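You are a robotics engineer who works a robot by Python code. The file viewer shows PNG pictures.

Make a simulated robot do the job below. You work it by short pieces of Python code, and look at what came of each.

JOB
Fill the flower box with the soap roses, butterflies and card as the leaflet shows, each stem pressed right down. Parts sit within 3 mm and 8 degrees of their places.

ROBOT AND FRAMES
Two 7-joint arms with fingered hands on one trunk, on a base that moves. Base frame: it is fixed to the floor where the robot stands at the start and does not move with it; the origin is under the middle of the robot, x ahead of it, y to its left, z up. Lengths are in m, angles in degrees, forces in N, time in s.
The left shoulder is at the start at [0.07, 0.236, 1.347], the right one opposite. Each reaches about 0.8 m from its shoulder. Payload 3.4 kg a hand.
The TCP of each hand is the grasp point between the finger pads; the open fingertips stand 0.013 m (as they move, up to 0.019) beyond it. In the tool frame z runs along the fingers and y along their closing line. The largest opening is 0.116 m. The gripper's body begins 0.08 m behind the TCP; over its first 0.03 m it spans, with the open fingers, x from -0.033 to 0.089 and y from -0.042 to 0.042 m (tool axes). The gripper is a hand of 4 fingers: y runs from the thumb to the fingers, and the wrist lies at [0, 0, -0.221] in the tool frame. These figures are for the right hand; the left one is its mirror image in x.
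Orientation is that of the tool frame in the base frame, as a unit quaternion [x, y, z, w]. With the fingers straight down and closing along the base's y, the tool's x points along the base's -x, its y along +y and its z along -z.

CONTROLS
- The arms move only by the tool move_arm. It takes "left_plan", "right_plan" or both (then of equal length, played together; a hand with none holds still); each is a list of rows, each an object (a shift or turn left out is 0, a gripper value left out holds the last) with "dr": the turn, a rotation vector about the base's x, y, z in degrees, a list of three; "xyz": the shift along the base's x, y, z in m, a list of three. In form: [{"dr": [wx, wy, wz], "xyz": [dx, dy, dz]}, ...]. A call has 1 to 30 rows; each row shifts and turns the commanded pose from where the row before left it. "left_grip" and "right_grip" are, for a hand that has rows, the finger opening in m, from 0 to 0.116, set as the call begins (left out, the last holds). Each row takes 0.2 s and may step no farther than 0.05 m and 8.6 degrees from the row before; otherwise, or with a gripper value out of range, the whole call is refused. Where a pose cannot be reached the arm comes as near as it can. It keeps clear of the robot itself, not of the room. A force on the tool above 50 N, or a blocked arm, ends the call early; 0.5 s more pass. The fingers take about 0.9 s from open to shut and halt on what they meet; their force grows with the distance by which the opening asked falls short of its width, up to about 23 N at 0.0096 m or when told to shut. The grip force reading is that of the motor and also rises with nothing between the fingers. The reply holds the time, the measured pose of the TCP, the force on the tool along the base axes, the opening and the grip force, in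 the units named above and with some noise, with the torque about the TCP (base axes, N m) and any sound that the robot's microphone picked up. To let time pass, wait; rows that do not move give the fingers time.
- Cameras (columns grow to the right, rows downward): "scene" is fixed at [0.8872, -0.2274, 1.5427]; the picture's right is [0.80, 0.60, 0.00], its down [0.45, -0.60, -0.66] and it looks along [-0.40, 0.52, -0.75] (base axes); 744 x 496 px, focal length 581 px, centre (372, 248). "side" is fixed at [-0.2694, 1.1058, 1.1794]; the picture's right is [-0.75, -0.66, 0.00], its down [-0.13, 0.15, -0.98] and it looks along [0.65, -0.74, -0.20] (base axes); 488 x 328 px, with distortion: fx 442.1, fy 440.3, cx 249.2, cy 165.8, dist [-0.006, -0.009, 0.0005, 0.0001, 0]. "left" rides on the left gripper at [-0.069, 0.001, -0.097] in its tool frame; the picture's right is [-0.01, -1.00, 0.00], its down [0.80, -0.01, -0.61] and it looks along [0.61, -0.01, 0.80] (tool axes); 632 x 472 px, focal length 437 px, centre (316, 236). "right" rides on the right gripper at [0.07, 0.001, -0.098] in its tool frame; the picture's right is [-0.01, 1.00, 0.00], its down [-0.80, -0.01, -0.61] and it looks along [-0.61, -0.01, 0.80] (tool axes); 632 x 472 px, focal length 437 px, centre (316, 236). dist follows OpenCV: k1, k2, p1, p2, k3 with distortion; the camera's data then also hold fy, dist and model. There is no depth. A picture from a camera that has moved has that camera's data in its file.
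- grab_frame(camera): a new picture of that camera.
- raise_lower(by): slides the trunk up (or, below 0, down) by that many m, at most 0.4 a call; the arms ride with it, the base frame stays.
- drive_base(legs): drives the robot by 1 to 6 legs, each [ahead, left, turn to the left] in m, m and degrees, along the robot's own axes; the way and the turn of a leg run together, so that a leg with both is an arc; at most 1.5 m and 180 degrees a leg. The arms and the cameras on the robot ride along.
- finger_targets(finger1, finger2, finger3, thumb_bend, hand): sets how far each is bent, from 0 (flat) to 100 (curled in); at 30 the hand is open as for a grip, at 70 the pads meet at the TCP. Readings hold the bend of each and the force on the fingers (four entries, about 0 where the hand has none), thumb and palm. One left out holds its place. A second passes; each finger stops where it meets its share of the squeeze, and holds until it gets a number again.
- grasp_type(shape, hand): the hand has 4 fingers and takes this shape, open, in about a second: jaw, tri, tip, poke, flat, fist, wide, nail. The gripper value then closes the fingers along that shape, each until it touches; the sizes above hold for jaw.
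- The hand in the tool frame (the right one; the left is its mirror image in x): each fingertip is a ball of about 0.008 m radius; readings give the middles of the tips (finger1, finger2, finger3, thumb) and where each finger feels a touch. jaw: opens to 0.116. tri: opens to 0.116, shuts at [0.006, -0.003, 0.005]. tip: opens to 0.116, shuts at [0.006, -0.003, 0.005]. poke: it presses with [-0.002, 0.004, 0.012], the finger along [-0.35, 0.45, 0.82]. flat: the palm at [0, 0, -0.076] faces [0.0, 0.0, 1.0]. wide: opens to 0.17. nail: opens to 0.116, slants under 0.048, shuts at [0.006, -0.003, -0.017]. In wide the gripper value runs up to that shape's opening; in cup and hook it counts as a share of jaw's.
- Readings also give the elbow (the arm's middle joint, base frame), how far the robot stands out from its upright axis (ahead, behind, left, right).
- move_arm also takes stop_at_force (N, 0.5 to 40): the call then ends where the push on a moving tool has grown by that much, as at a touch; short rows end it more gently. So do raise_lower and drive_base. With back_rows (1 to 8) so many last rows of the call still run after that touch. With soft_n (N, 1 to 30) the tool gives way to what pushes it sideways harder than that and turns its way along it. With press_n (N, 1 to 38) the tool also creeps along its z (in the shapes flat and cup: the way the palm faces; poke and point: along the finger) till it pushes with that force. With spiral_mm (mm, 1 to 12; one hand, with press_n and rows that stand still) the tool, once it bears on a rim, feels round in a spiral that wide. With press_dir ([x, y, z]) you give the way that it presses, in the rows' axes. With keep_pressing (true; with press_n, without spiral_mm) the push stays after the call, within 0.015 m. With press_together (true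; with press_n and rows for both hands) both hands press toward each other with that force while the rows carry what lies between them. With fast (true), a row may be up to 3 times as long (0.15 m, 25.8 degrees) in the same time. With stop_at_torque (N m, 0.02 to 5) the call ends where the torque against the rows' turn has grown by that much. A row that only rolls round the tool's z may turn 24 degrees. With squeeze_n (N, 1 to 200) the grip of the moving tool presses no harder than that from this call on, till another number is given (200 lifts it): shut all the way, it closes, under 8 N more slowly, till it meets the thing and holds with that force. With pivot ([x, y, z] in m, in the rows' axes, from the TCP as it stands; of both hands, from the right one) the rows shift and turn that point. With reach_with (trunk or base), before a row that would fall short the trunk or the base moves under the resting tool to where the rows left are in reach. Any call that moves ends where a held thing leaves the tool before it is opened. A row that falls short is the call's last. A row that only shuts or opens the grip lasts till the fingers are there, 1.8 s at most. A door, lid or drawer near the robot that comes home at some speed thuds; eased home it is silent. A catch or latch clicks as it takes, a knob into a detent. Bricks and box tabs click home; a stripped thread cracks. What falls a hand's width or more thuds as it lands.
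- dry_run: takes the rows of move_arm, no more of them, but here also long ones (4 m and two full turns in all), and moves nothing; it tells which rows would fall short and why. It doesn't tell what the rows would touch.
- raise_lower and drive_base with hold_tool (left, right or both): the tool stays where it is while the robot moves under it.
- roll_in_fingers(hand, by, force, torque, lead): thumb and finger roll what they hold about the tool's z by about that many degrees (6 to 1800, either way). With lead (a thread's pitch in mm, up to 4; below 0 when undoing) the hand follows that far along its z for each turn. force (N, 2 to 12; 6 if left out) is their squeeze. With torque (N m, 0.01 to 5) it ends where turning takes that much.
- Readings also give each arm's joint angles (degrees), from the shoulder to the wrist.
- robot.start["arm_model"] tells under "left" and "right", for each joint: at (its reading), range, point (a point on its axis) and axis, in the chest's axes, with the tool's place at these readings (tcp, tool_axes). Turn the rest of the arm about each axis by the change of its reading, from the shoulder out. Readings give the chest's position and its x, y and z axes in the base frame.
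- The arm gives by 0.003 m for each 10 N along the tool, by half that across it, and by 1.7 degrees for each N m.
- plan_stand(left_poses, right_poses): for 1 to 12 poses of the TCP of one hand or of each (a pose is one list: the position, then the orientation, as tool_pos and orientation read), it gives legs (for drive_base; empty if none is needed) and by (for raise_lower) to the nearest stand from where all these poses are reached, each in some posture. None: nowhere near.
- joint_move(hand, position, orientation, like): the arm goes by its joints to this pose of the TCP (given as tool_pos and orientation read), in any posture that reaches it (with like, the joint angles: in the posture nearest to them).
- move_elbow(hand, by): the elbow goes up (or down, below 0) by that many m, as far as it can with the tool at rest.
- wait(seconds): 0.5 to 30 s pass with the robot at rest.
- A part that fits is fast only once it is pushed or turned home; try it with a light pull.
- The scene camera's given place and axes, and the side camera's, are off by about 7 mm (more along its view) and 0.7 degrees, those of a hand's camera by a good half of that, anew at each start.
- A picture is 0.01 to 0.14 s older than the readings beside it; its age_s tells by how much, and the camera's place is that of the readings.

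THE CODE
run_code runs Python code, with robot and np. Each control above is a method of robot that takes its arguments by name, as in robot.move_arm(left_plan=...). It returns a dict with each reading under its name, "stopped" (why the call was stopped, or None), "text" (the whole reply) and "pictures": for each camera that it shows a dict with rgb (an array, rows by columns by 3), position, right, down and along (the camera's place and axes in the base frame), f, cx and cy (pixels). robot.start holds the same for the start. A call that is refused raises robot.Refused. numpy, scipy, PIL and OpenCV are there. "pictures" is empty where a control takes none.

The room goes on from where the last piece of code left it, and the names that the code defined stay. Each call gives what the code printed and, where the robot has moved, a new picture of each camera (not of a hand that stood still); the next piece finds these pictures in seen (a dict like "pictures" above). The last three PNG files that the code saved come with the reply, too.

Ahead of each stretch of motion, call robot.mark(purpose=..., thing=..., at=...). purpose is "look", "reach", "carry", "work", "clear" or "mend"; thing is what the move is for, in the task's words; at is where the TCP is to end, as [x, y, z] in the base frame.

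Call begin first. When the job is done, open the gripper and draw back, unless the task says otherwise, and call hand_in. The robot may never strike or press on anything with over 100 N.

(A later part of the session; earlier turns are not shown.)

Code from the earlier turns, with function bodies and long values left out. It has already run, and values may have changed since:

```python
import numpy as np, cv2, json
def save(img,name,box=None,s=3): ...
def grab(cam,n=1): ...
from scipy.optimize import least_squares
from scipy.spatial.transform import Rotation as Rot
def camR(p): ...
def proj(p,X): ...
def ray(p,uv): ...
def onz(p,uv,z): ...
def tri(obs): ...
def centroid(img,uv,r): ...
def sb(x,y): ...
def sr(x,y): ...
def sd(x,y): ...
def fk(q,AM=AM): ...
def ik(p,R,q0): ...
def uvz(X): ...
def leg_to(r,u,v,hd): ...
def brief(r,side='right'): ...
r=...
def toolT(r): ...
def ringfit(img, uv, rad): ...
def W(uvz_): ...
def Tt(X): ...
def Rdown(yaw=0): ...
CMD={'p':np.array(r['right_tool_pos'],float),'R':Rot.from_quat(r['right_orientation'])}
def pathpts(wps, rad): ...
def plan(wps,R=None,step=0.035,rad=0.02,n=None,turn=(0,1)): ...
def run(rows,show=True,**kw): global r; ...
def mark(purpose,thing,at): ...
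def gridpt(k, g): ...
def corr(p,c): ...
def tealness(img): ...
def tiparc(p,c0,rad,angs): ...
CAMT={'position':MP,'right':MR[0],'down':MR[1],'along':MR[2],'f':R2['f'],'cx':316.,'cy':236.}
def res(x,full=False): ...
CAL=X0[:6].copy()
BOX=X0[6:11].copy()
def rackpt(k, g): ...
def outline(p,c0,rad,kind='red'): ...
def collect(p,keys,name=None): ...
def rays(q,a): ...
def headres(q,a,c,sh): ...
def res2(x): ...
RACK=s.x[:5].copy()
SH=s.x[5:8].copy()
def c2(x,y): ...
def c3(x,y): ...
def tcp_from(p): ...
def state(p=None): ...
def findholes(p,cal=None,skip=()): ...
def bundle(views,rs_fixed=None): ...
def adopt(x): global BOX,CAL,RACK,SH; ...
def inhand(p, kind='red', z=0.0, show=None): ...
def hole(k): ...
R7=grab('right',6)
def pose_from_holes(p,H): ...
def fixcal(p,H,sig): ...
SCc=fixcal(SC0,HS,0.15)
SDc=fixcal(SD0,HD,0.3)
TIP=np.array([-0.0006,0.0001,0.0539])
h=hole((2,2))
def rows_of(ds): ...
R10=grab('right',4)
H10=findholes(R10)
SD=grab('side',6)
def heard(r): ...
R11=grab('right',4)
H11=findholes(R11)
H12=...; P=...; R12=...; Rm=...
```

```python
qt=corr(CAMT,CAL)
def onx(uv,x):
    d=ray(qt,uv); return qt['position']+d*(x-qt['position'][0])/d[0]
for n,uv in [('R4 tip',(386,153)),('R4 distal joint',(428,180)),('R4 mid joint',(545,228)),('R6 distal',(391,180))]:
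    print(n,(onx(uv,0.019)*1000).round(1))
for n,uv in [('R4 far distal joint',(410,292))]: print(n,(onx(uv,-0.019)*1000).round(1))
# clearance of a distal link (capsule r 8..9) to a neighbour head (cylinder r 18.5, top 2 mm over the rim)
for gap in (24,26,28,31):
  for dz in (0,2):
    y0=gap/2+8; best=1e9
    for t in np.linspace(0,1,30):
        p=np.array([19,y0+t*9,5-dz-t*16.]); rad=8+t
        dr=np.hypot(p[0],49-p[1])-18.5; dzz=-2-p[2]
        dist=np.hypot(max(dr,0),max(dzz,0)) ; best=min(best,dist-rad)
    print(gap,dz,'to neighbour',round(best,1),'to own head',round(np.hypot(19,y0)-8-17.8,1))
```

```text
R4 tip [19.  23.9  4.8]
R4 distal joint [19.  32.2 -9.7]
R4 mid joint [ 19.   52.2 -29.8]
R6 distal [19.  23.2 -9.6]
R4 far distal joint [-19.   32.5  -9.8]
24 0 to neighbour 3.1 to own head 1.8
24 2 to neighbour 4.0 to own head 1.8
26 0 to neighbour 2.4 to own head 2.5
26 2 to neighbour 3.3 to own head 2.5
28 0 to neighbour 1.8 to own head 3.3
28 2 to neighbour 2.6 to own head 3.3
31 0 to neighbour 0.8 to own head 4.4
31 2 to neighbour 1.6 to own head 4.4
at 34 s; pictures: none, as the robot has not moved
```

```python
CMD['R']=Rdown()
def sync(p=None,H=None):
    p=p or grab('right',3)
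    q,P,Rm,dd=pose_from_holes(p,H if H is not None else {})
    CMD['p']=P.copy(); return p,q,P,Rm
def drift(rows,h):
    # sideways drift of the rows by the time they have risen h
    Q=np.vstack([[0,0,0],np.cumsum([q['xyz'] for q in rows],0)]); i=np.argmax(Q[:,2]>=h); t=(h-Q[i-1,2])/(Q[i,2]-Q[i-1,2])
    return np.linalg.norm((Q[i-1]+t*(Q[i]-Q[i-1]))[:2])
def line(r): 
    print('   t',r['time_s'],'F',Tt(r.get('right_mean force') or r['right_ft_force']).round(1),'gap',r['right_finger_gap'],'ff',r['right_finger forces'][:5],heard(r),(r['stopped'] or '')[:60])
    for l in r['text'].split('\n'):
        if 'leant' in l or 'short' in l or 'struck' in l: print('   >>',l)
def rose_fit(p,q,k):
    X=W([*rackpt(k,RACK),SH[0]-0.003]); uv=proj(q,X)[0]; d=(X-q['position'])@q['along']
    a=outline(p,uv,0.0182*q['f']/d,'red')
    t=least_squares(lambda c:headres(q,a,c,SH)*1000,rackpt(k,RACK),loss='cauchy',f_scale=0.4,x_scale=.001)
    return t.x,len(a),float(np.median(np.abs(t.fun)))
def green_tip(p):
    f=p['frgb'][120:170,280:326].astype(np.float32); f=cv2.resize(f,None,fx=4,fy=4,interpolation=cv2.INTER_CUBIC)
    g=f[...,1]-np.maximum(f[...,0],f[...,2]); m=g>max(7,0.42*np.percentile(g,99.5))
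    m&=(f[...,1]-f[...,2])>0.6*(f[...,1]-f[...,0])
    n,lab,st,ce=cv2.connectedComponentsWithStats(m.astype(np.uint8))
    if n<2: return None
    i=1+st[1:,4].argmax(); ys,xs=np.nonzero(lab==i)
    if len(ys)<300: return None
    y0=ys.min(); sel=ys<y0+16
    return np.array([(xs[sel].mean()+.5)/4-.5+280,(y0)/4-.5+120])
print('tip px in the first carry',green_tip(R7))
TIPD=np.array([302.5,141.2])-green_tip(R7)
ZG=0.8205; ZTIP=0.7666; FILLED={(2,2)}; REC=[]
def to_rose(k,name):
    c=rackpt(k,RACK); p0=Tt(CMD['p'])
    mark('reach',name,[c[0],c[1],ZG])
    rows=plan([[p0[0],p0[1],0.888],[c[0],c[1],0.853]],rad=0.022,step=0.04)
    assert drift(rows,0.022)<0.001,drift(rows,0.022)
    run(rows,show=False); line(r); assert not r['stopped'] and not heard(r)
def pick_rose(k,name):
    global GZ,RP
    p,q,P,Rm=sync(); RP=p; c,n,e=rose_fit(p,q,k); P=Tt(P)
    print('  rose',k,'off grid',((c-rackpt(k,RACK))*1000).round(1),n,round(e,2),'hand off',((P[:2]-c)*1000).round(1),'z',P[2].round(4))
    assert n>45 and e<0.6 and np.linalg.norm(c-rackpt(k,RACK))<0.003
    d=np.array([c[0],c[1],ZG])-P
    run(rows_of([[d[0]*.5,d[1]*.5,d[2]*.22],[d[0]*.5,d[1]*.5,d[2]*.33],[0,0,d[2]*.3],[0,0,d[2]*.15]]),show=False,right_grip=0.031); 
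    assert not r['stopped'] and max(r['right_finger forces'])<1.5, r['text']
    run([{'xyz':[0,0,0]}],show=False,right_grip=0.0,squeeze_n=8); line(r)
    GZ=Tt(CMD['p'])[2]
    ff=r['right_finger forces']; assert min(ff[0],ff[1],ff[2],ff[4])>3 and 0.011<r['right_finger_gap']<0.018
def carry_rose(hk,name):
    h=hole(hk); p0=Tt(CMD['p'])
    mark('carry',name,[h[0],h[1],0.8375])
    rows=plan([[p0[0],p0[1],0.907],[h[0],h[1],0.907],[h[0],h[1],0.884]],rad=[0.045,0.023],step=0.04)
    assert drift(rows,0.03)<0.001,drift(rows,0.03)
    run(rows,show=False); line(r); assert not r['stopped'] and 0.011<r['right_finger_gap']<0.018
def aim(hk):
    global RH
    p=grab('right',4); RH=p; H=findholes(p,skip=FILLED); p,q,P,Rm=sync(p,H)
    tp=green_tip(p); assert tp is not None and hk in H,(tp,H.keys())
    t=onz(corr(CAMT,CAL),tp+TIPD,GZ-ZTIP); tip=Tt(P+Rm@t); h=Tt(onz(q,H[hk],BOX[2]))
    print('  tip in hand',(t*1000).round(1),'hole',hk,'off grid',((h-hole(hk))*1000).round(1)[:2],'to go',((h-tip)*1000).round(1),len(H),'rings')
    assert np.linalg.norm(t[:2])<0.004 and np.linalg.norm((h-tip)[:2])<0.005
    return h-tip
def press(hk,d,name,depth=0.029,force=7):
    h=hole(hk); p0=Tt(CMD['p']); zs=p0[2]+d[2]-depth
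    mark('work',name+' (press the stem down)',[h[0],h[1],zs])
    L=-(d[2]-depth)-0.003; n=int(np.ceil(L/0.0049))
    ds=[[d[0]/2*(i<2),d[1]/2*(i<2),-L/n] for i in range(n)]+[[0,0,-0.002]]*7
    run(rows_of(ds),show=False,stop_at_force=force); line(r); hr=heard(r)
    p,q,P,Rm=sync(); print('  seat z',Tt(P)[2].round(4),'expected',round(zs,4))
    REC.append((hk,name,hr,Tt(P)))
    assert r['stopped'] and hr and hr[-1].strip().endswith('snap') and abs(Tt(P)[2]-zs)<0.0025
def release(hk,name,gap=0.026):
    p0=Tt(CMD['p']); mark('clear',name,[p0[0],p0[1],0.875])
    run([{'xyz':[0,0,0]}],show=False,right_grip=gap); line(r); assert not heard(r)
    FILLED.add(hk)
def rose(k,hk,name):
    print(name,k,'->',hk)
    to_rose(k,name); pick_rose(k,name); carry_rose(hk,name); d=aim(hk); press(hk,d,name); release(hk,name)
sync(R12,H12)
name='pink soap rose'
to_rose((2,0),name); pick_rose((2,0),name); carry_rose((1,1),name); d=aim((1,1))
save(RP['rgb'],'a.png',(150,60,450,300),3); save(RH['rgb'],'b.png',(200,80,400,240),5)
```

```text
tip px in the first carry [302.30458515 141.75      ]
   t 36.6 F [-1.2  0.2  0.1] gap 0.0307 ff [0.1, 0.0, 0.0, 0.1, 0.0] [] 
  rose (2, 0) off grid [-0.1  2. ] 71 0.2 hand off [-0.8  0.5] z 0.852
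   t 39.2 F [-0.1 -0.1 -0. ] gap 0.0136 ff [4.5, 5.2, 4.5, 0.1, 4.8] [] 
   t 42.0 F [ 0.8  0.2 -0.5] gap 0.0136 ff [7.7, 8.1, 7.3, 0.0, 7.7] [] 
  tip in hand [ 2.9 -1.9 53.9] hole (1, 1) off grid [0. 0.] to go [  2.8   4.  -18.4] 4 rings
at 42 s; pictures: scene, right, side, a.png, b.png
```

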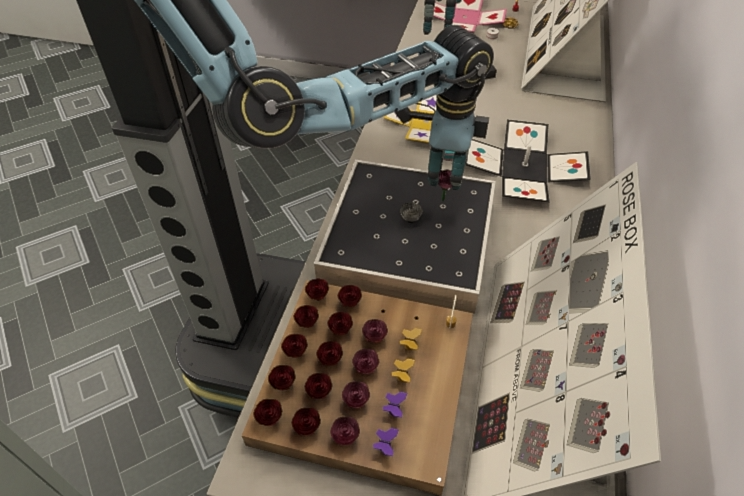

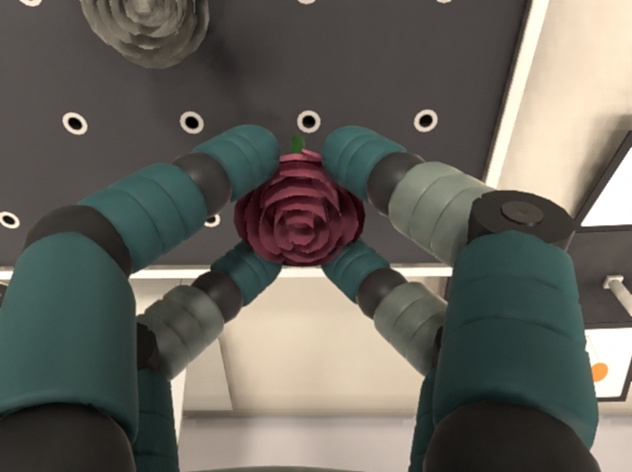

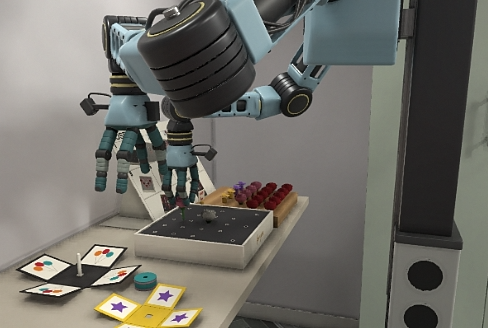

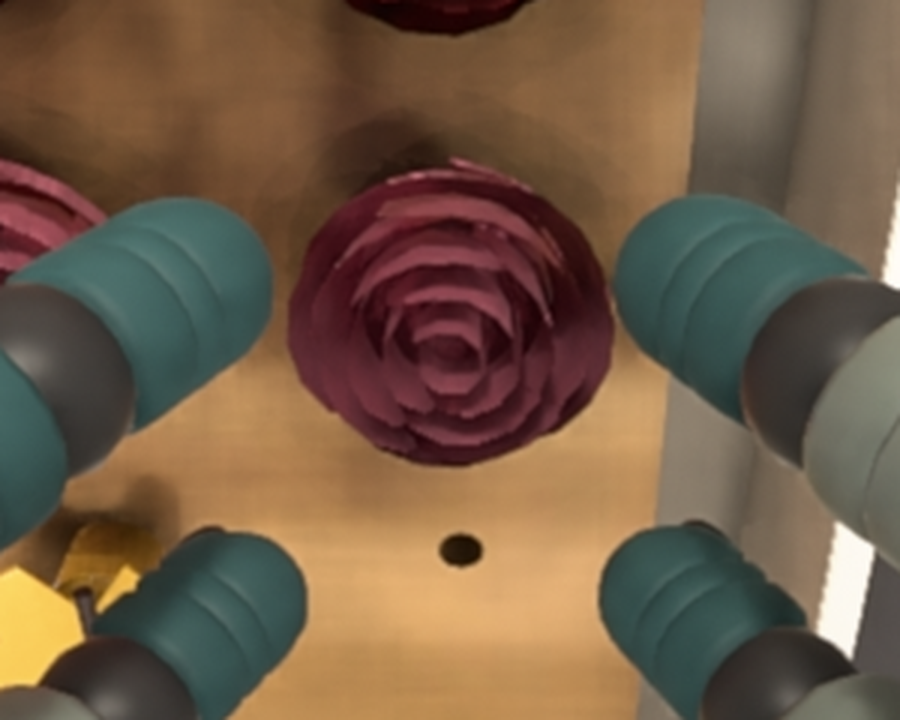

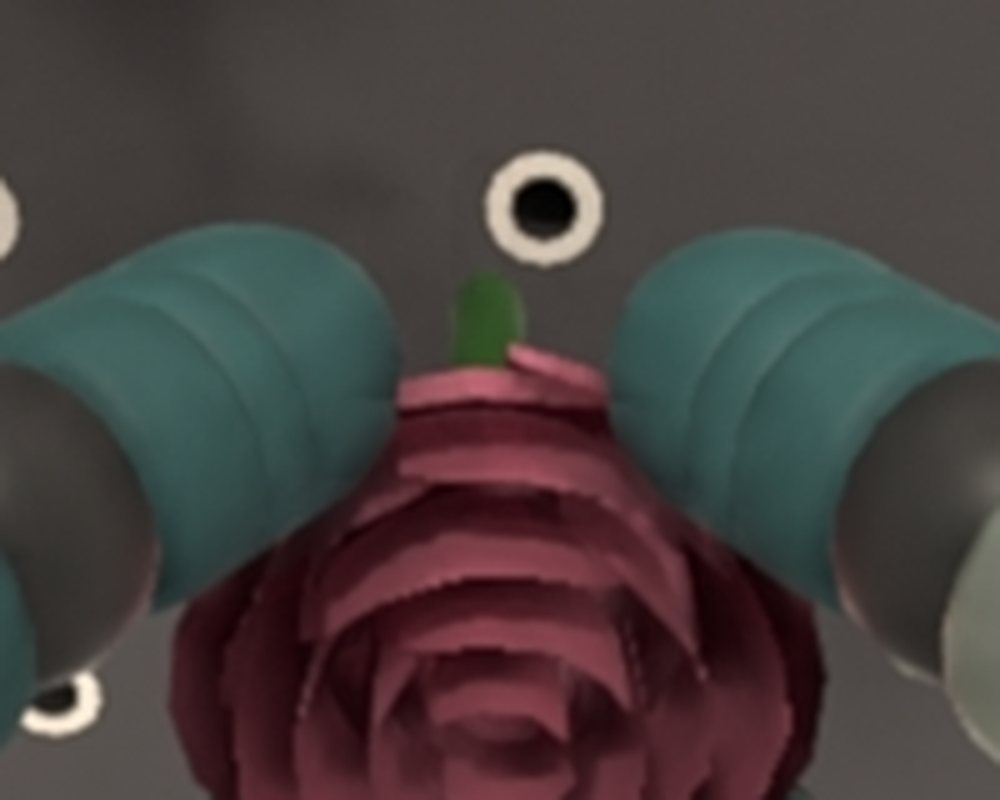

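```python
SC=grab('scene',8); SD=grab('side',8)
H=findholes(RH,skip=FILLED); q,P,Rm,dd=pose_from_holes(RH,H); print(uvz(P),(dd*1000)[:3].round(1),GZ)
tp=green_tip(RH)+TIPD
for z in (0.052,0.054,0.056,0.058,0.060):
    t=onz(corr(CAMT,CAL),tp,z); X=P+Rm@t; print(z,(t*1000).round(1),proj(SCc,X).round(2),proj(SDc,X).round(2))
f=SC['frgb']; g=f[...,1]-(f[...,0]+f[...,2])/2
np.set_printoptions(linewidth=200,suppress=True)
print(np.arange(438,450)); 
for y in range(188,204): print(y,g[y,438:450].round(0))
save(SC['rgb'],'a.png',(420,165,470,215),16); save(SD['rgb'],'b.png',(160,185,210,235),16)
print(inhand(RH,'red'), r['right_touch'], r['right_fingertips'])
```

```text
[0.6677 0.1827 0.8847] [-0.2 -0.2 -0.7] 0.8205
0.052 [ 3.7 -1.8 52. ] [[441.11 198.75]] [[183.88 218.35]]
0.054 [ 2.8 -1.9 54. ] [[441.51 199.7 ]] [[183.59 219.08]]
0.056 [ 1.9 -1.9 56. ] [[441.9  200.64]] [[183.3  219.81]]
0.058 [ 1. -2. 58.] [[442.3  201.59]] [[183.02 220.54]]
0.06 [ 0.1 -2.1 60. ] [[442.7  202.53]] [[182.73 221.27]]
[438 439 440 441 442 443 444 445 446 447 448 449]
188 [-1. -2. -2. -2. -2. -4. -6. -8. -9. -9. -7. -6.]
189 [-1. -1. -1.  1.  3.  5.  4.  2. -1. -2. -2. -2.]
190 [-1. -1. -1.  1.  5.  9.  9.  7.  4.  1. -0. -1.]
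191 [-1. -1. -0.  1.  6. 10. 12.  9.  4.  1. -0. -1.]
192 [-1. -1. -0.  2.  7. 12. 12.  8.  4.  0. -1. -1.]
193 [-1. -1.  0.  4.  9. 12. 11.  7.  2. -0. -1. -1.]
194 [-1. -1.  1.  5. 11. 13. 11.  6.  2. -0. -1. -1.]
195 [-1. -0.  1.  6. 11. 14. 10.  5.  1. -1. -1. -1.]
196 [-1. -1.  1.  6. 12. 14.  9.  4.  0. -1. -1. -1.]
197 [-1. -0.  2.  7. 12. 13.  8.  3. -0. -1. -1. -1.]
198 [-1. -0.  2.  7. 11. 12.  7.  2. -1. -1. -1. -1.]
199 [-1. -1.  1.  5.  9.  9.  5.  1. -1. -1. -1. -1.]
200 [-1. -0.  0.  3.  6.  5.  3. -0. -1. -1. -1. -1.]
201 [-1. -1. -0.  1.  2.  2.  1. -1. -1. -1. -1. -1.]
202 [-1. -1. -0. -0.  0.  0. -1. -1. -1. -1. -1. -1.]
203 [-1. -1. -0.  0.  0. -0. -1. -1. -1. -1. -1. -1.]
(array([  73.01,  -13.94, -103.12]), 5) [[0.015, 0.0102, 0.004], [-0.0136, 0.0104, 0.0051], [-0.0147, -0.0101, 0.004], [0.0158, -0.0096, 0.0027]] [[0.0184, 0.0143, 0.0034], [-0.0187, 0.0142, 0.0041], [-0.0187, -0.0138, 0.0047], [0.0187, -0.0125, 0.0038]]
at 42 s; pictures: a.png, b.png
```

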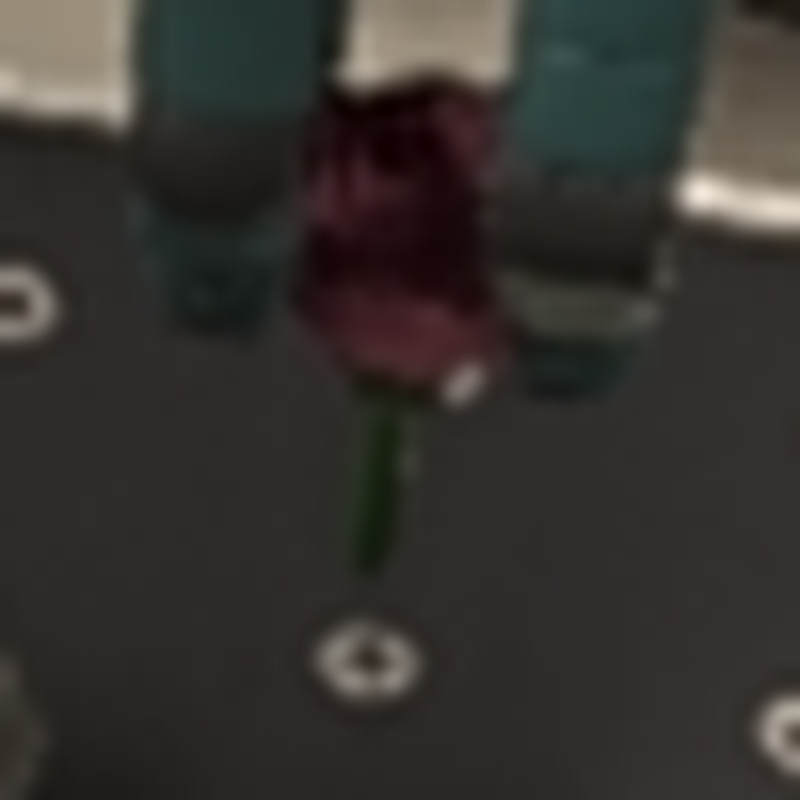

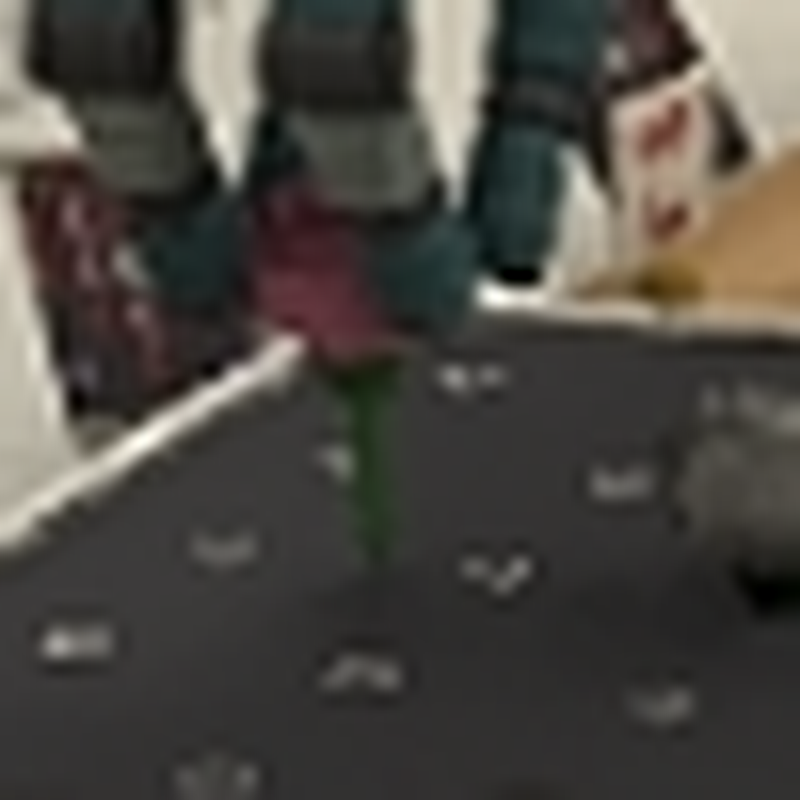

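```python
def scene_tip(SC,uv):
    f=SC['frgb']; g=np.clip(f[...,1]-(f[...,0]*.35+f[...,2]*.65),0,None)*(f[...,1]>f[...,0]-1)
    x0,y0=int(round(uv[0])),int(round(uv[1])); ys=np.arange(y0-8,y0+7); xs=np.arange(x0-5,x0+7)
    w=np.clip(g[np.ix_(ys,xs)]-2,0,None); sm=w.sum(1); ref=np.median(sm[1:5])
    if ref<12: return None
    j=4+np.argmax(sm[4:]<ref/2); yh=ys[j-1]+(sm[j-1]-ref/2)/(sm[j-1]-sm[j]+1e-6)
    sel=np.arange(max(0,j-7),j); cx=(w[sel]*xs).sum(1)/(sm[sel]+1e-6); a=np.polyfit(ys[sel],cx,1)
    if np.std(np.polyval(a,ys[sel])-cx)>0.35: return None
    return np.array([np.polyval(a,yh+1),yh+1])
def head_y(p):
    f=p['frgb'][205:228].mean(0); t=(f[:,0]-f[:,1])/(f.mean(1)+8)
    xs=np.arange(632); m=(t>0.4)&(xs>222)&(xs<376); return xs[m].min(),xs[m].max()
def aim(hk):
    global RH,SCH
    p=grab('right',4); RH=p; H=findholes(p,skip=FILLED); p,q,P,Rm=sync(p,H)
    tp=green_tip(p); assert tp is not None and hk in H,(tp,H.keys())
    qt=corr(CAMT,CAL); SCH=grab('scene',5)
    st=scene_tip(SCH,proj(SCc,P+Rm@onz(qt,tp+TIPD,0.0555))[0]); z=0.0555; e=None
    if st is not None:
        zs=np.arange(0.050,0.062,0.0001); es=[np.linalg.norm(proj(SCc,P+Rm@onz(qt,tp+TIPD,a))[0]-st) for a in zs]; e=min(es)
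        if e<1.2: z=zs[np.argmin(es)]
    t=onz(qt,tp+TIPD,z); tip=Tt(P+Rm@t); h=Tt(onz(q,H[hk],BOX[2]))
    hc=(np.mean(r['right_touch'],0)+np.mean(r['right_fingertips'],0))/2 if len(r.get('right_touch',[]))==4 and all(x is not None for x in r['right_touch']) else np.array([0,0,0.004])
    ax=Rm@(t-hc); ax/=np.linalg.norm(ax); rv=np.cross(ax,[0,0,-1.]); lean=np.degrees(np.linalg.norm(rv))
    if lean<1.0: rv=rv*0
    d=h-Tt(P+Rot.from_rotvec(rv).apply(Rm@t))
    print('  tip in hand',(t*1000).round(1),'scene err',None if e is None else round(e,2),'head',(hc*1000).round(1),'lean',round(lean,1),'| hole',hk,len(H),'rings; to go',(d*1000).round(1))
    assert np.linalg.norm(t[:2])<0.005 and np.linalg.norm(d[:2])<0.005
    return d,np.degrees(rv)
def press(hk,dv,name,depth=0.0285,force=7,tol=0.003):
    d,rv=dv; h=hole(hk); p0=Tt(CMD['p']); zs=p0[2]+d[2]-depth; R0_=CMD['R']
    mark('work',name+' (press the stem down)',[h[0],h[1],zs])
    L=-(d[2]-depth)-0.003; n=int(np.ceil(L/0.0049))
    rows=rows_of([[d[0]/2*(i<2),d[1]/2*(i<2),-L/n] for i in range(n)]+[[0,0,-0.002]]*7)
    for i in range(2): rows[i]['dr']=[float(x) for x in rv/2]
    run(rows,show=False,stop_at_force=force); line(r); hr=heard(r)
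    CMD['R']=Rot.from_rotvec(rv,degrees=True)*R0_
    p,q,P,Rm=sync(); print('  seat z',Tt(P)[2].round(4),'expected',round(zs,4))
    REC.append((hk,name,hr,Tt(P)))
    assert r['stopped'] and hr and hr[-1].strip().endswith('snap') and abs(Tt(P)[2]-zs)<tol
def to_rose(k,name):
    c=rackpt(k,RACK); p0=Tt(CMD['p'])
    mark('reach',name,[c[0],c[1],ZG])
    rows=plan([[p0[0],p0[1],0.888],[c[0],c[1],0.853]],Rdown(),rad=0.022,step=0.04,turn=(0.2,0.9))
    assert drift(rows,0.022)<0.001,drift(rows,0.022)
    run(rows,show=False); line(r); assert not r['stopped'] and not heard(r)
dv=aim((1,1)); press((1,1),dv,name); release((1,1),name)
save(grab('right',3)['rgb'],'a.png',(150,80,450,340),3)
```

```text
tip in hand [ 2.1 -1.9 55.5] scene err 0.49 head [0.3 0.4 4. ] lean 3.5 | hole (1, 1) 4 rings; to go [  0.1   1.3 -16.7]
   t 45.2 F [-3.1  1.3  1.3] gap 0.014 ff [9.6, 8.5, 7.3, 0.0, 9.1] ['heard: snap'] stopped in row 14 (right hand): the force on the tool change
  seat z 0.8405 expected 0.8395
   t 46.3 F [-0.9  0.3  0.7] gap 0.0287 ff [0.0, 0.0, 0.1, 0.0, 0.0] []
at 46 s; pictures: scene, right, side, a.png
```

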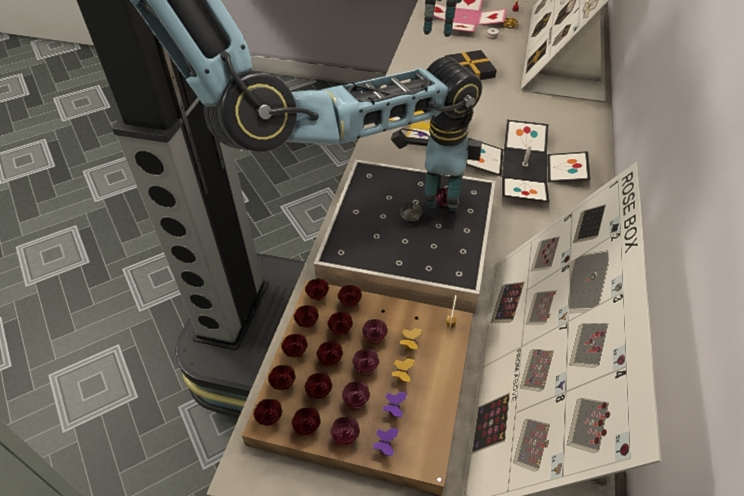

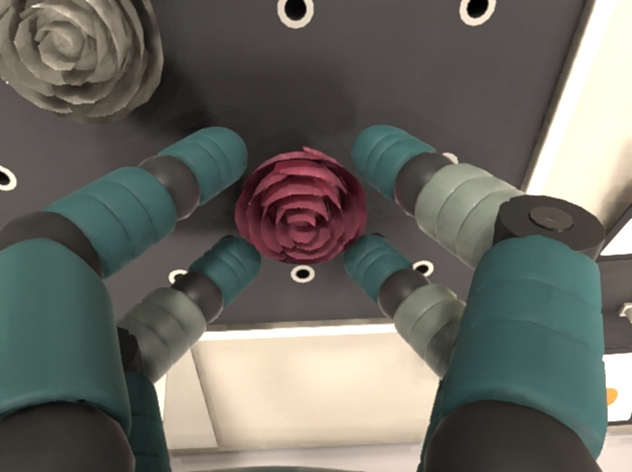

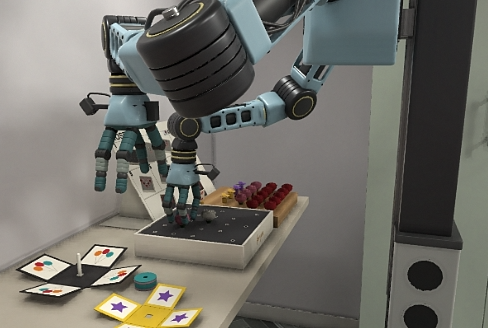

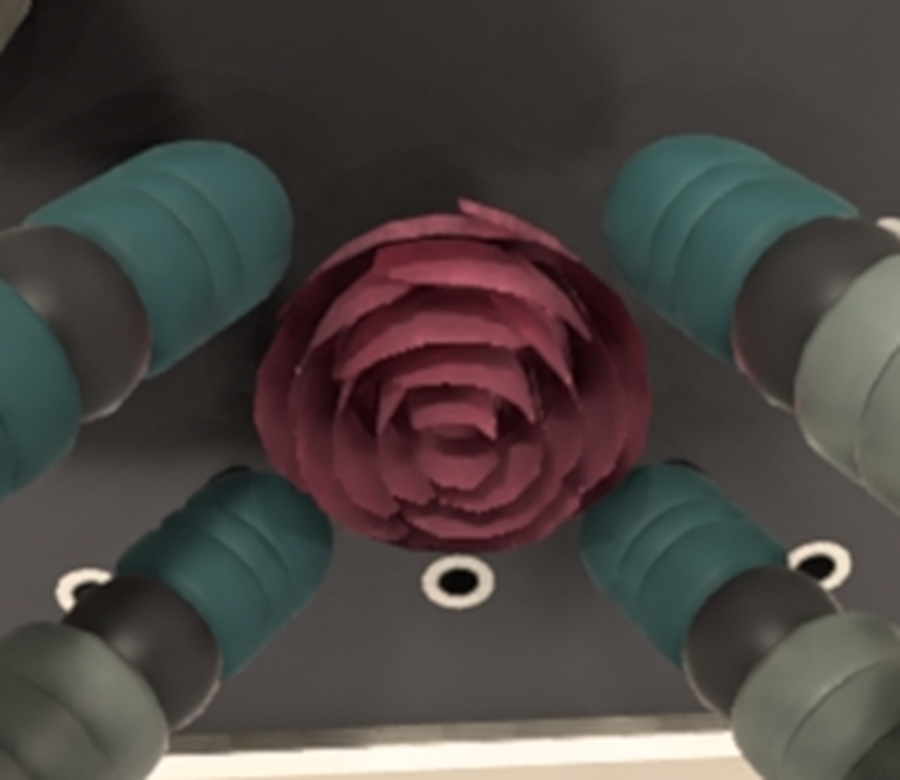

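```python
ZG=0.8197
_aim_src=None
def aim(hk):
    global RH,SCH
    p=grab('right',4); RH=p; H=findholes(p,skip=FILLED); p,q,P,Rm=sync(p,H)
    tp=green_tip(p); assert tp is not None and hk in H,(tp,H.keys())
    qt=corr(CAMT,CAL); SCH=grab('scene',5)
    st=scene_tip(SCH,proj(SCc,P+Rm@onz(qt,tp+TIPD,0.0555))[0]); z=0.0555; e=None
    if st is not None:
        zs=np.arange(0.049,0.062,0.0001); es=[np.linalg.norm(proj(SCc,P+Rm@onz(qt,tp+TIPD,a))[0]-st) for a in zs]; e=min(es)
        if e<1.2: z=zs[np.argmin(es)]+0.0009
    t=onz(qt,tp+TIPD,z); tip=Tt(P+Rm@t); h=Tt(onz(q,H[hk],BOX[2]))
    hc=np.mean(r['right_fingertips'],0)*[0,0.6,1]
    ax=Rm@(t-hc); ax/=np.linalg.norm(ax); rv=np.cross(ax,[0,0,-1.]); lean=np.degrees(np.linalg.norm(rv))
    rv=rv*(0 if lean<1.2 else 0.8)
    d=h-Tt(P+Rot.from_rotvec(rv).apply(Rm@t))
    print('  tip in hand',(t*1000).round(1),'scene err',None if e is None else round(e,2),'head',(hc*1000).round(1),'lean',round(lean,1),'| hole',hk,len(H),'rings; to go',(d*1000).round(1))
    assert np.linalg.norm(t[:2])<0.005 and np.linalg.norm(d[:2])<0.005
    return d,np.degrees(rv)
def pick_rose(k,name):
    global GZ,RP,RG0,RG1
    p,q,P,Rm=sync(); RP=p; c,n,e=rose_fit(p,q,k); P=Tt(P)
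    print('  rose',k,'off grid',((c-rackpt(k,RACK))*1000).round(1),n,round(e,2),'hand off',((P[:2]-c)*1000).round(1),'z',P[2].round(4),'tilt',state(p)[1].round(1))
    assert n>45 and e<0.6 and np.linalg.norm(c-rackpt(k,RACK))<0.0035
    d=np.array([c[0],c[1],ZG])-P
    run(rows_of([[d[0]*.5,d[1]*.5,d[2]*.22],[d[0]*.5,d[1]*.5,d[2]*.33],[0,0,d[2]*.3],[0,0,d[2]*.15]]),show=False,right_grip=0.031); 
    assert not r['stopped'] and max(r['right_finger forces'])<1.5, r['text']
    RG0=grab('right',2); a0=state(RG0)[0]
    run([{'xyz':[0,0,0]}],show=False,right_grip=0.0,squeeze_n=8); line(r)
    RG1=grab('right',2); print('  at grasp',((a0-[c[0],c[1],ZG])*1000).round(1),((state(RG1)[0]-[c[0],c[1],ZG])*1000).round(1),inhand(RG0,'red'))
    GZ=Tt(CMD['p'])[2]
    ff=r['right_finger forces']; assert min(ff[0],ff[1],ff[2],ff[4])>2 and 0.011<r['right_finger_gap']<0.018
def outline(p,c0,rad,kind='red'):
    f=p['frgb'].astype(np.float32); pts=[]
    for a in np.linspace(0,2*np.pi,72,endpoint=False):
        rs=np.arange(rad*0.5,rad*1.7,0.1); x=(c0[0]+rs*np.cos(a)).astype(np.float32); y=(c0[1]+rs*np.sin(a)).astype(np.float32)
        s=cv2.remap(f,x[None],y[None],cv2.INTER_LINEAR,borderMode=cv2.BORDER_CONSTANT,borderValue=(0,255,255))[0]
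        if kind=='red': t=(s[:,1]-s[:,2])/(s.mean(1)+8); out=(t>0.13)&(s[:,1]>0.55*s[:,0])
        elif kind=='redfoam': out=(s[:,0]-s[:,1])/(s.mean(1)+8)<0.22
        else: t=(s[:,0]-s[:,2])/(s.mean(1)+8); out=t>0.42
        teal=s[:,1]>s[:,0]+4
        if not out.any(): continue
        j=np.argmax(out)
        if j<5 or j>len(rs)-31 or teal[:j+30].any(): continue
        if j>=30:
            a_,b_=s[j-30:j-22].mean(0),s[j+22:j+30].mean(0); w=(s[j-22:j+22]-a_)@(b_-a_)/((b_-a_)@(b_-a_)+1e-6); j=j-22+np.argmax(w>0.5)
        pts.append([x[j],y[j]])
    return np.array(pts)
def rose(k,hk,name):
    print(name,k,'->',hk)
    to_rose(k,name); pick_rose(k,name); carry_rose(hk,name); d=aim(hk); press(hk,d,name); release(hk,name)
def strip(ps,name,box=(190,90,410,300),s=2):
    x0,y0,x1,y1=box; save(np.hstack([p['rgb'][y0:y1,x0:x1] for p in ps]),name,None,s)
rose((2,1),(1,3),'pink soap rose')
strip([RP,RG0,RG1,RH],'a.png')
```

```text
pink soap rose (2, 1) -> (1, 3)
   t 49.3 F [-0.1 -0.1  0. ] gap 0.0286 ff [0.0, 0.0, 0.1, 0.1, 0.0] [] 
  rose (2, 1) off grid [-0.8  0.1] 62 0.31 hand off [-1.2  0.1] z 0.8535 tilt [ 0.1 -0.1  0.6]
   t 51.8 F [-0.1 -0.2  0.2] gap 0.011 ff [6.3, 7.5, 6.7, 0.1, 5.9] [] 
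  at grasp [ 1.6  0.  -0.2] [ 1.3 -0.2 -0.4] (array([ 1.19, -0.39, -1.54]), 64)
Traceback (most recent call last):
  File "code32", line 55, in <module>
    rose((2,1),(1,3),'pink soap rose')
    ~~~~^^^^^^^^^^^^^^^^^^^^^^^^^^^^^^
  File "code32", line 52, in rose
    to_rose(k,name); pick_rose(k,name); carry_rose(hk,name); d=aim(hk); press(hk,d,name); release(hk,name)
                     ~~~~~~~~~^^^^^^^^
  File "code32", line 33, in pick_rose
    ff=r['right_finger forces']; assert min(ff[0],ff[1],ff[2],ff[4])>2 and 0.011<r['right_finger_gap']<0.018
                                        ^^^^^^^^^^^^^^^^^^^^^^^^^^^^^^^^^^^^^^^^^^^^^^^^^^^^^^^^^^^^^^^^^^^^
AssertionError
at 52 s; pictures: scene, right, side
```

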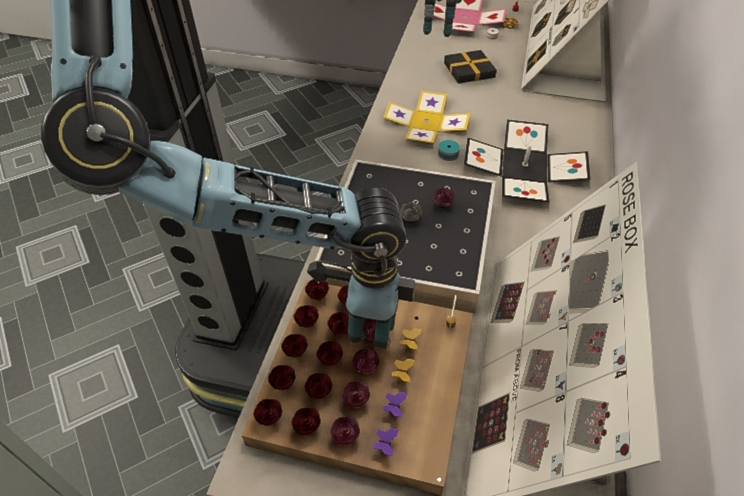

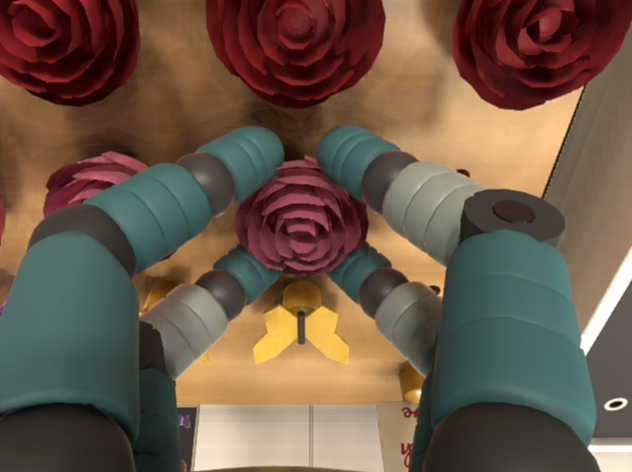

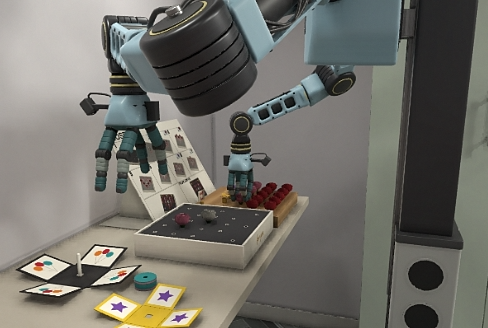

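```python
import inspect
def pick_rose(k,name):
    global GZ,RP,RG0,RG1
    p,q,P,Rm=sync(); RP=p; c,n,e=rose_fit(p,q,k); P=Tt(P)
    print('  rose',k,'off grid',((c-rackpt(k,RACK))*1000).round(1),n,round(e,2),'hand off',((P[:2]-c)*1000).round(1),'z',P[2].round(4),'tilt',state(p)[1].round(1))
    assert n>45 and e<0.6 and np.linalg.norm(c-rackpt(k,RACK))<0.0035
    c=0.7*c+0.3*rackpt(k,RACK)
    d=np.array([c[0]-0.0004,c[1],ZG])-P
    run(rows_of([[d[0]*.5,d[1]*.5,d[2]*.22],[d[0]*.5,d[1]*.5,d[2]*.33],[0,0,d[2]*.3],[0,0,d[2]*.15]]),show=False,right_grip=0.031); 
    assert not r['stopped'] and max(r['right_finger forces'])<1.5, r['text']
    RG0=grab('right',2); a0=state(RG0)[0]
    run([{'xyz':[0,0,0]}],show=False,right_grip=0.0,squeeze_n=8); line(r)
    RG1=grab('right',2); print('  at grasp',((a0-[c[0],c[1],ZG])*1000).round(1),((state(RG1)[0]-[c[0],c[1],ZG])*1000).round(1),inhand(RG0,'red'))
    ff=r['right_finger forces']; assert min(ff[0],ff[1],ff[2],ff[4])>2 and 0.008<r['right_finger_gap']<0.02
def carry_rose(hk,name):
    h=hole(hk); p0=Tt(CMD['p'])
    mark('carry',name,[h[0],h[1],0.8375])
    rows=plan([[p0[0],p0[1],0.907],[h[0],h[1],0.907],[h[0],h[1],0.884]],rad=[0.045,0.023],step=0.04)
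    assert drift(rows,0.03)<0.001,drift(rows,0.03)
    run(rows,show=False); line(r); ff=r['right_finger forces']; assert not r['stopped'] and min(ff[0],ff[1],ff[2],ff[4])>2
print(r['right_fingertips'],r['right_touch'])
hk=(1,3); carry_rose(hk,name); d=aim(hk); strip([RP,RG0,RG1,RH],'a.png'); press(hk,d,name); release(hk,name)
```

```text
[[0.018, 0.0125, 0.004], [-0.0188, 0.0139, 0.005], [-0.0191, -0.0129, 0.004], [0.0195, -0.0116, 0.0043]] [[0.0145, 0.0112, 0.004], [-0.0144, 0.0108, 0.0037], [-0.0154, -0.0088, 0.005], [0.0145, -0.0079, 0.003]]
   t 54.6 F [ 0.5  1.3 -0.4] gap 0.0116 ff [7.2, 9.3, 6.4, 0.1, 8.2] [] 
  tip in hand [ 1.1 -0.  52.9] scene err 0.58 head [-0.   0.2  3.5] lean 1.4 | hole (1, 3) 4 rings; to go [ -0.3   0.8 -18. ]
   t 58.0 F [-2.3  1.4 -0.8] gap 0.0112 ff [8.4, 10.2, 6.7, 0.0, 10.1] ['heard: snap'] stopped in row 15 (right hand): the force on the tool change
  seat z 0.836 expected 0.8369
   t 59.4 F [-1.2  0.4 -0.1] gap 0.0251 ff [0.0, 0.0, 0.0, 0.0, 0.0] []
at 59 s; pictures: scene, right, side, a.png
```

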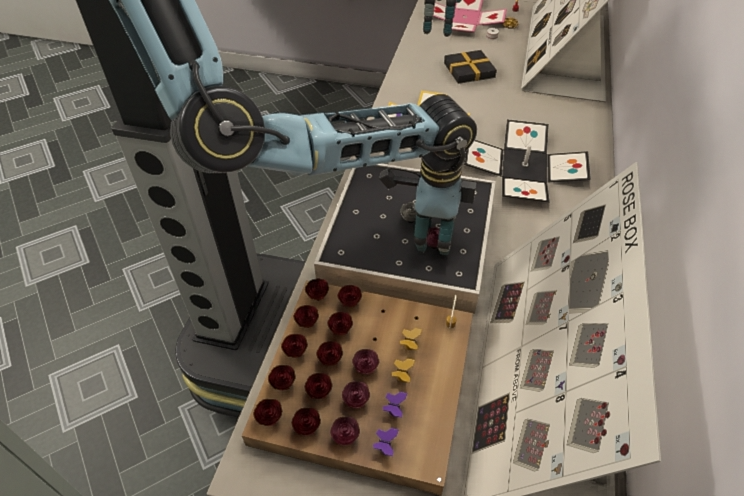

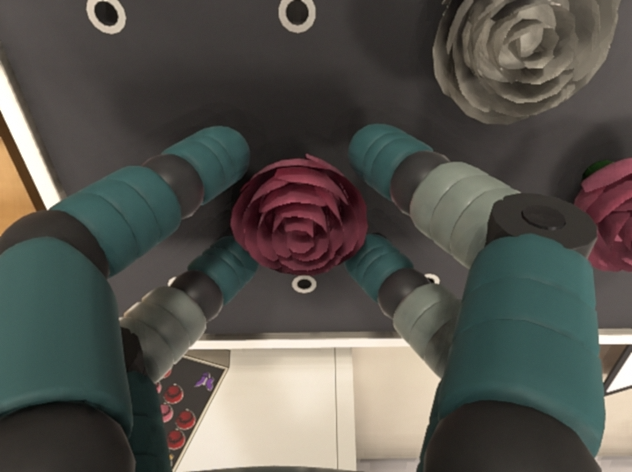

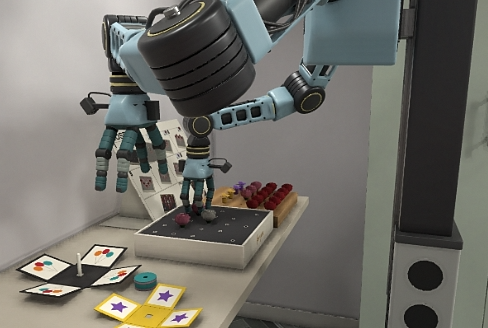

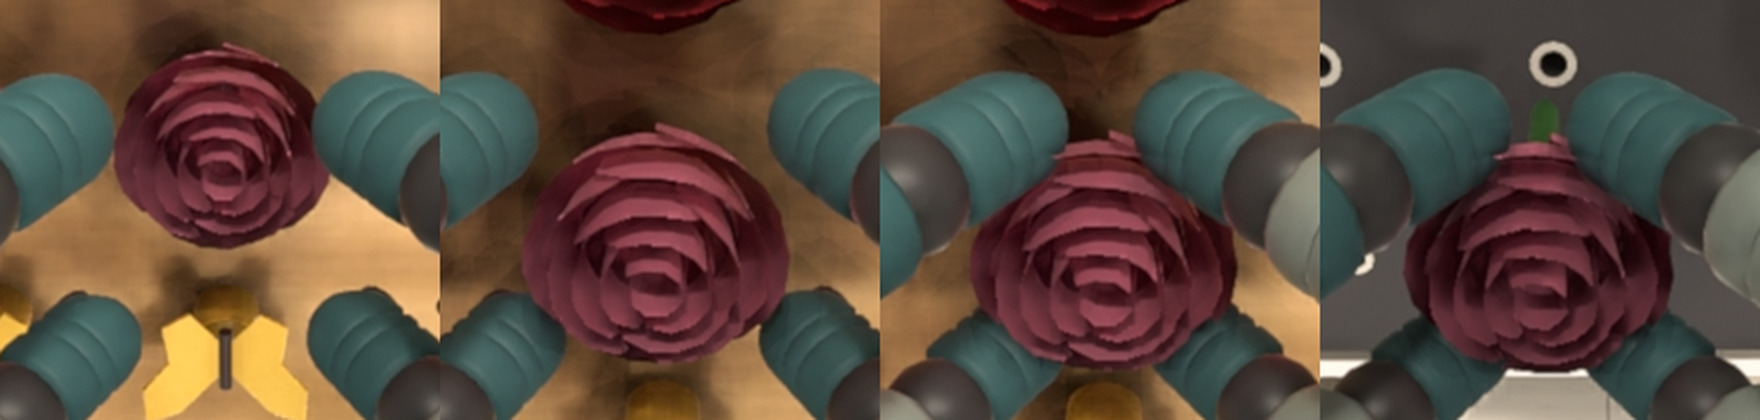

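```python
def rose(k,hk,name):
    print(name,k,'->',hk)
    to_rose(k,name); pick_rose(k,name); carry_rose(hk,name); d,rv=aim(hk); d=d+[-0.0005,0,0]; press(hk,(d,rv),name); release(hk,name)
    SHOTS.append([RP,RG0,RG1,RH])
SHOTS=[]
try:
    for k,hk in [((2,2),(2,1)),((2,3),(2,3)),((2,4),(3,2))]: rose(k,hk,'pink soap rose')
finally:
    if SHOTS: save(np.vstack([np.hstack([p['rgb'][90:300,190:410] for p in s]) for s in SHOTS]),'a.png',None,1.6)
```

```text
pink soap rose (2, 2) -> (2, 1)
   t 62.0 F [0.5 0.3 0.5] gap 0.0248 ff [0.0, 0.0, 0.1, 0.0, 0.0] [] 
  rose (2, 2) off grid [-0.  0.] 59 0.28 hand off [ 1.  -0.7] z 0.8533 tilt [-0.3 -0.3  0.3]
   t 64.7 F [-0.1 -0.1  0.2] gap 0.0123 ff [6.2, 7.8, 6.7, 0.0, 5.6] [] 
  at grasp [ 0.3  0.5 -1. ] [ 0.2  0.6 -1.3] (array([ 0.04,  0.1 , -1.32]), 63)
   t 68.2 F [-1.  -0.1 -0.4] gap 0.0121 ff [7.5, 9.6, 7.0, 0.0, 7.9] [] 
  tip in hand [-0.1  0.4 52.2] scene err 0.26 head [-0.  -0.   4.2] lean 0.1 | hole (2, 1) 4 rings; to go [ -0.5   2.3 -18. ]
   t 71.7 F [-0.1 -0.1 -0.4] gap 0.0127 ff [7.4, 10.2, 8.7, 0.0, 10.9] ['heard: snap'] stopped in row 15 (right hand): the force on the tool change
  seat z 0.8363 expected 0.8361
   t 73.0 F [ 0.6 -0.3 -0.4] gap 0.026 ff [0.1, 0.1, 0.1, 0.0, 0.0] [] 
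pink soap rose (2, 3) -> (2, 3)
   t 76.6 F [-0.1 -0.2 -0.3] gap 0.0257 ff [0.1, 0.1, 0.1, 0.1, 0.0] [] 
  rose (2, 3) off grid [-0.2 -0.4] 63 0.28 hand off [-0.4  3.5] z 0.8517 tilt [-0.1 -0.1  0.3]
   t 79.0 F [0.1 0.1 0. ] gap 0.0136 ff [6.5, 6.3, 6.5, 0.0, 5.5] [] 
  at grasp [-0.5  1.1 -0.7] [-0.3  0.9 -0.6] (array([ 0.25, -0.  , -1.37]), 63)
   t 82.1 F [ 0.2 -0.1 -0.6] gap 0.014 ff [8.5, 7.7, 8.8, 0.0, 7.0] [] 
  tip in hand [ 0.8 -0.4 53.7] scene err 0.42 head [ 0.  -0.1  4.5] lean 0.9 | hole (2, 3) 4 rings; to go [  1.5   2.7 -17.2]
   t 85.7 F [-2.8  2.   0.3] gap 0.0133 ff [10.7, 7.7, 9.6, 0.1, 8.5] ['heard: snap'] stopped in row 16 (right hand): the force on the tool change
  seat z 0.836 expected 0.8376
   t 86.8 F [-1.3  0.6  0.1] gap 0.0257 ff [0.0, 0.1, 0.1, 0.1, 0.1] [] 
pink soap rose (2, 4) -> (3, 2)
   t 90.1 F [ 0.6 -0.5 -0.7] gap 0.0256 ff [0.0, 0.0, 0.1, 0.0, 0.0] [] 
  rose (2, 4) off grid [ 0.4 -1.4] 58 0.25 hand off [0.4 1.3] z 0.8536 tilt [-0.4 -0.1  0.4]
   t 92.8 F [0.2 0.1 0.2] gap 0.0111 ff [4.9, 6.0, 5.3, 0.0, 5.1] [] 
  at grasp [-2.  -0.4 -0.4] [-1.9 -0.5 -0.4] (array([-0.45,  0.6 , -1.39]), 63)
   t 96.6 F [ 0.8  1.  -0.3] gap 0.0104 ff [8.1, 9.5, 7.5, 0.0, 6.5] [] 
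  tip in hand [-0.1  0.3 52.9] scene err 0.33 head [0.  0.3 4.1] lean 0.3 | hole (3, 2) 5 rings; to go [  1.3   0.6 -19.3]
   t 100.2 F [-1.7  1.2 -2.7] gap 0.0112 ff [9.1, 9.6, 8.8, 0.0, 9.1] ['heard: snap'] stopped in row 15 (right hand): the force on the tool change
  seat z 0.8348 expected 0.8368
   t 101.4 F [-0.5  0.7 -1.2] gap 0.0271 ff [0.0, 0.0, 0.0, 0.0, 0.1] []
at 101 s; pictures: scene, right, side, a.png
```

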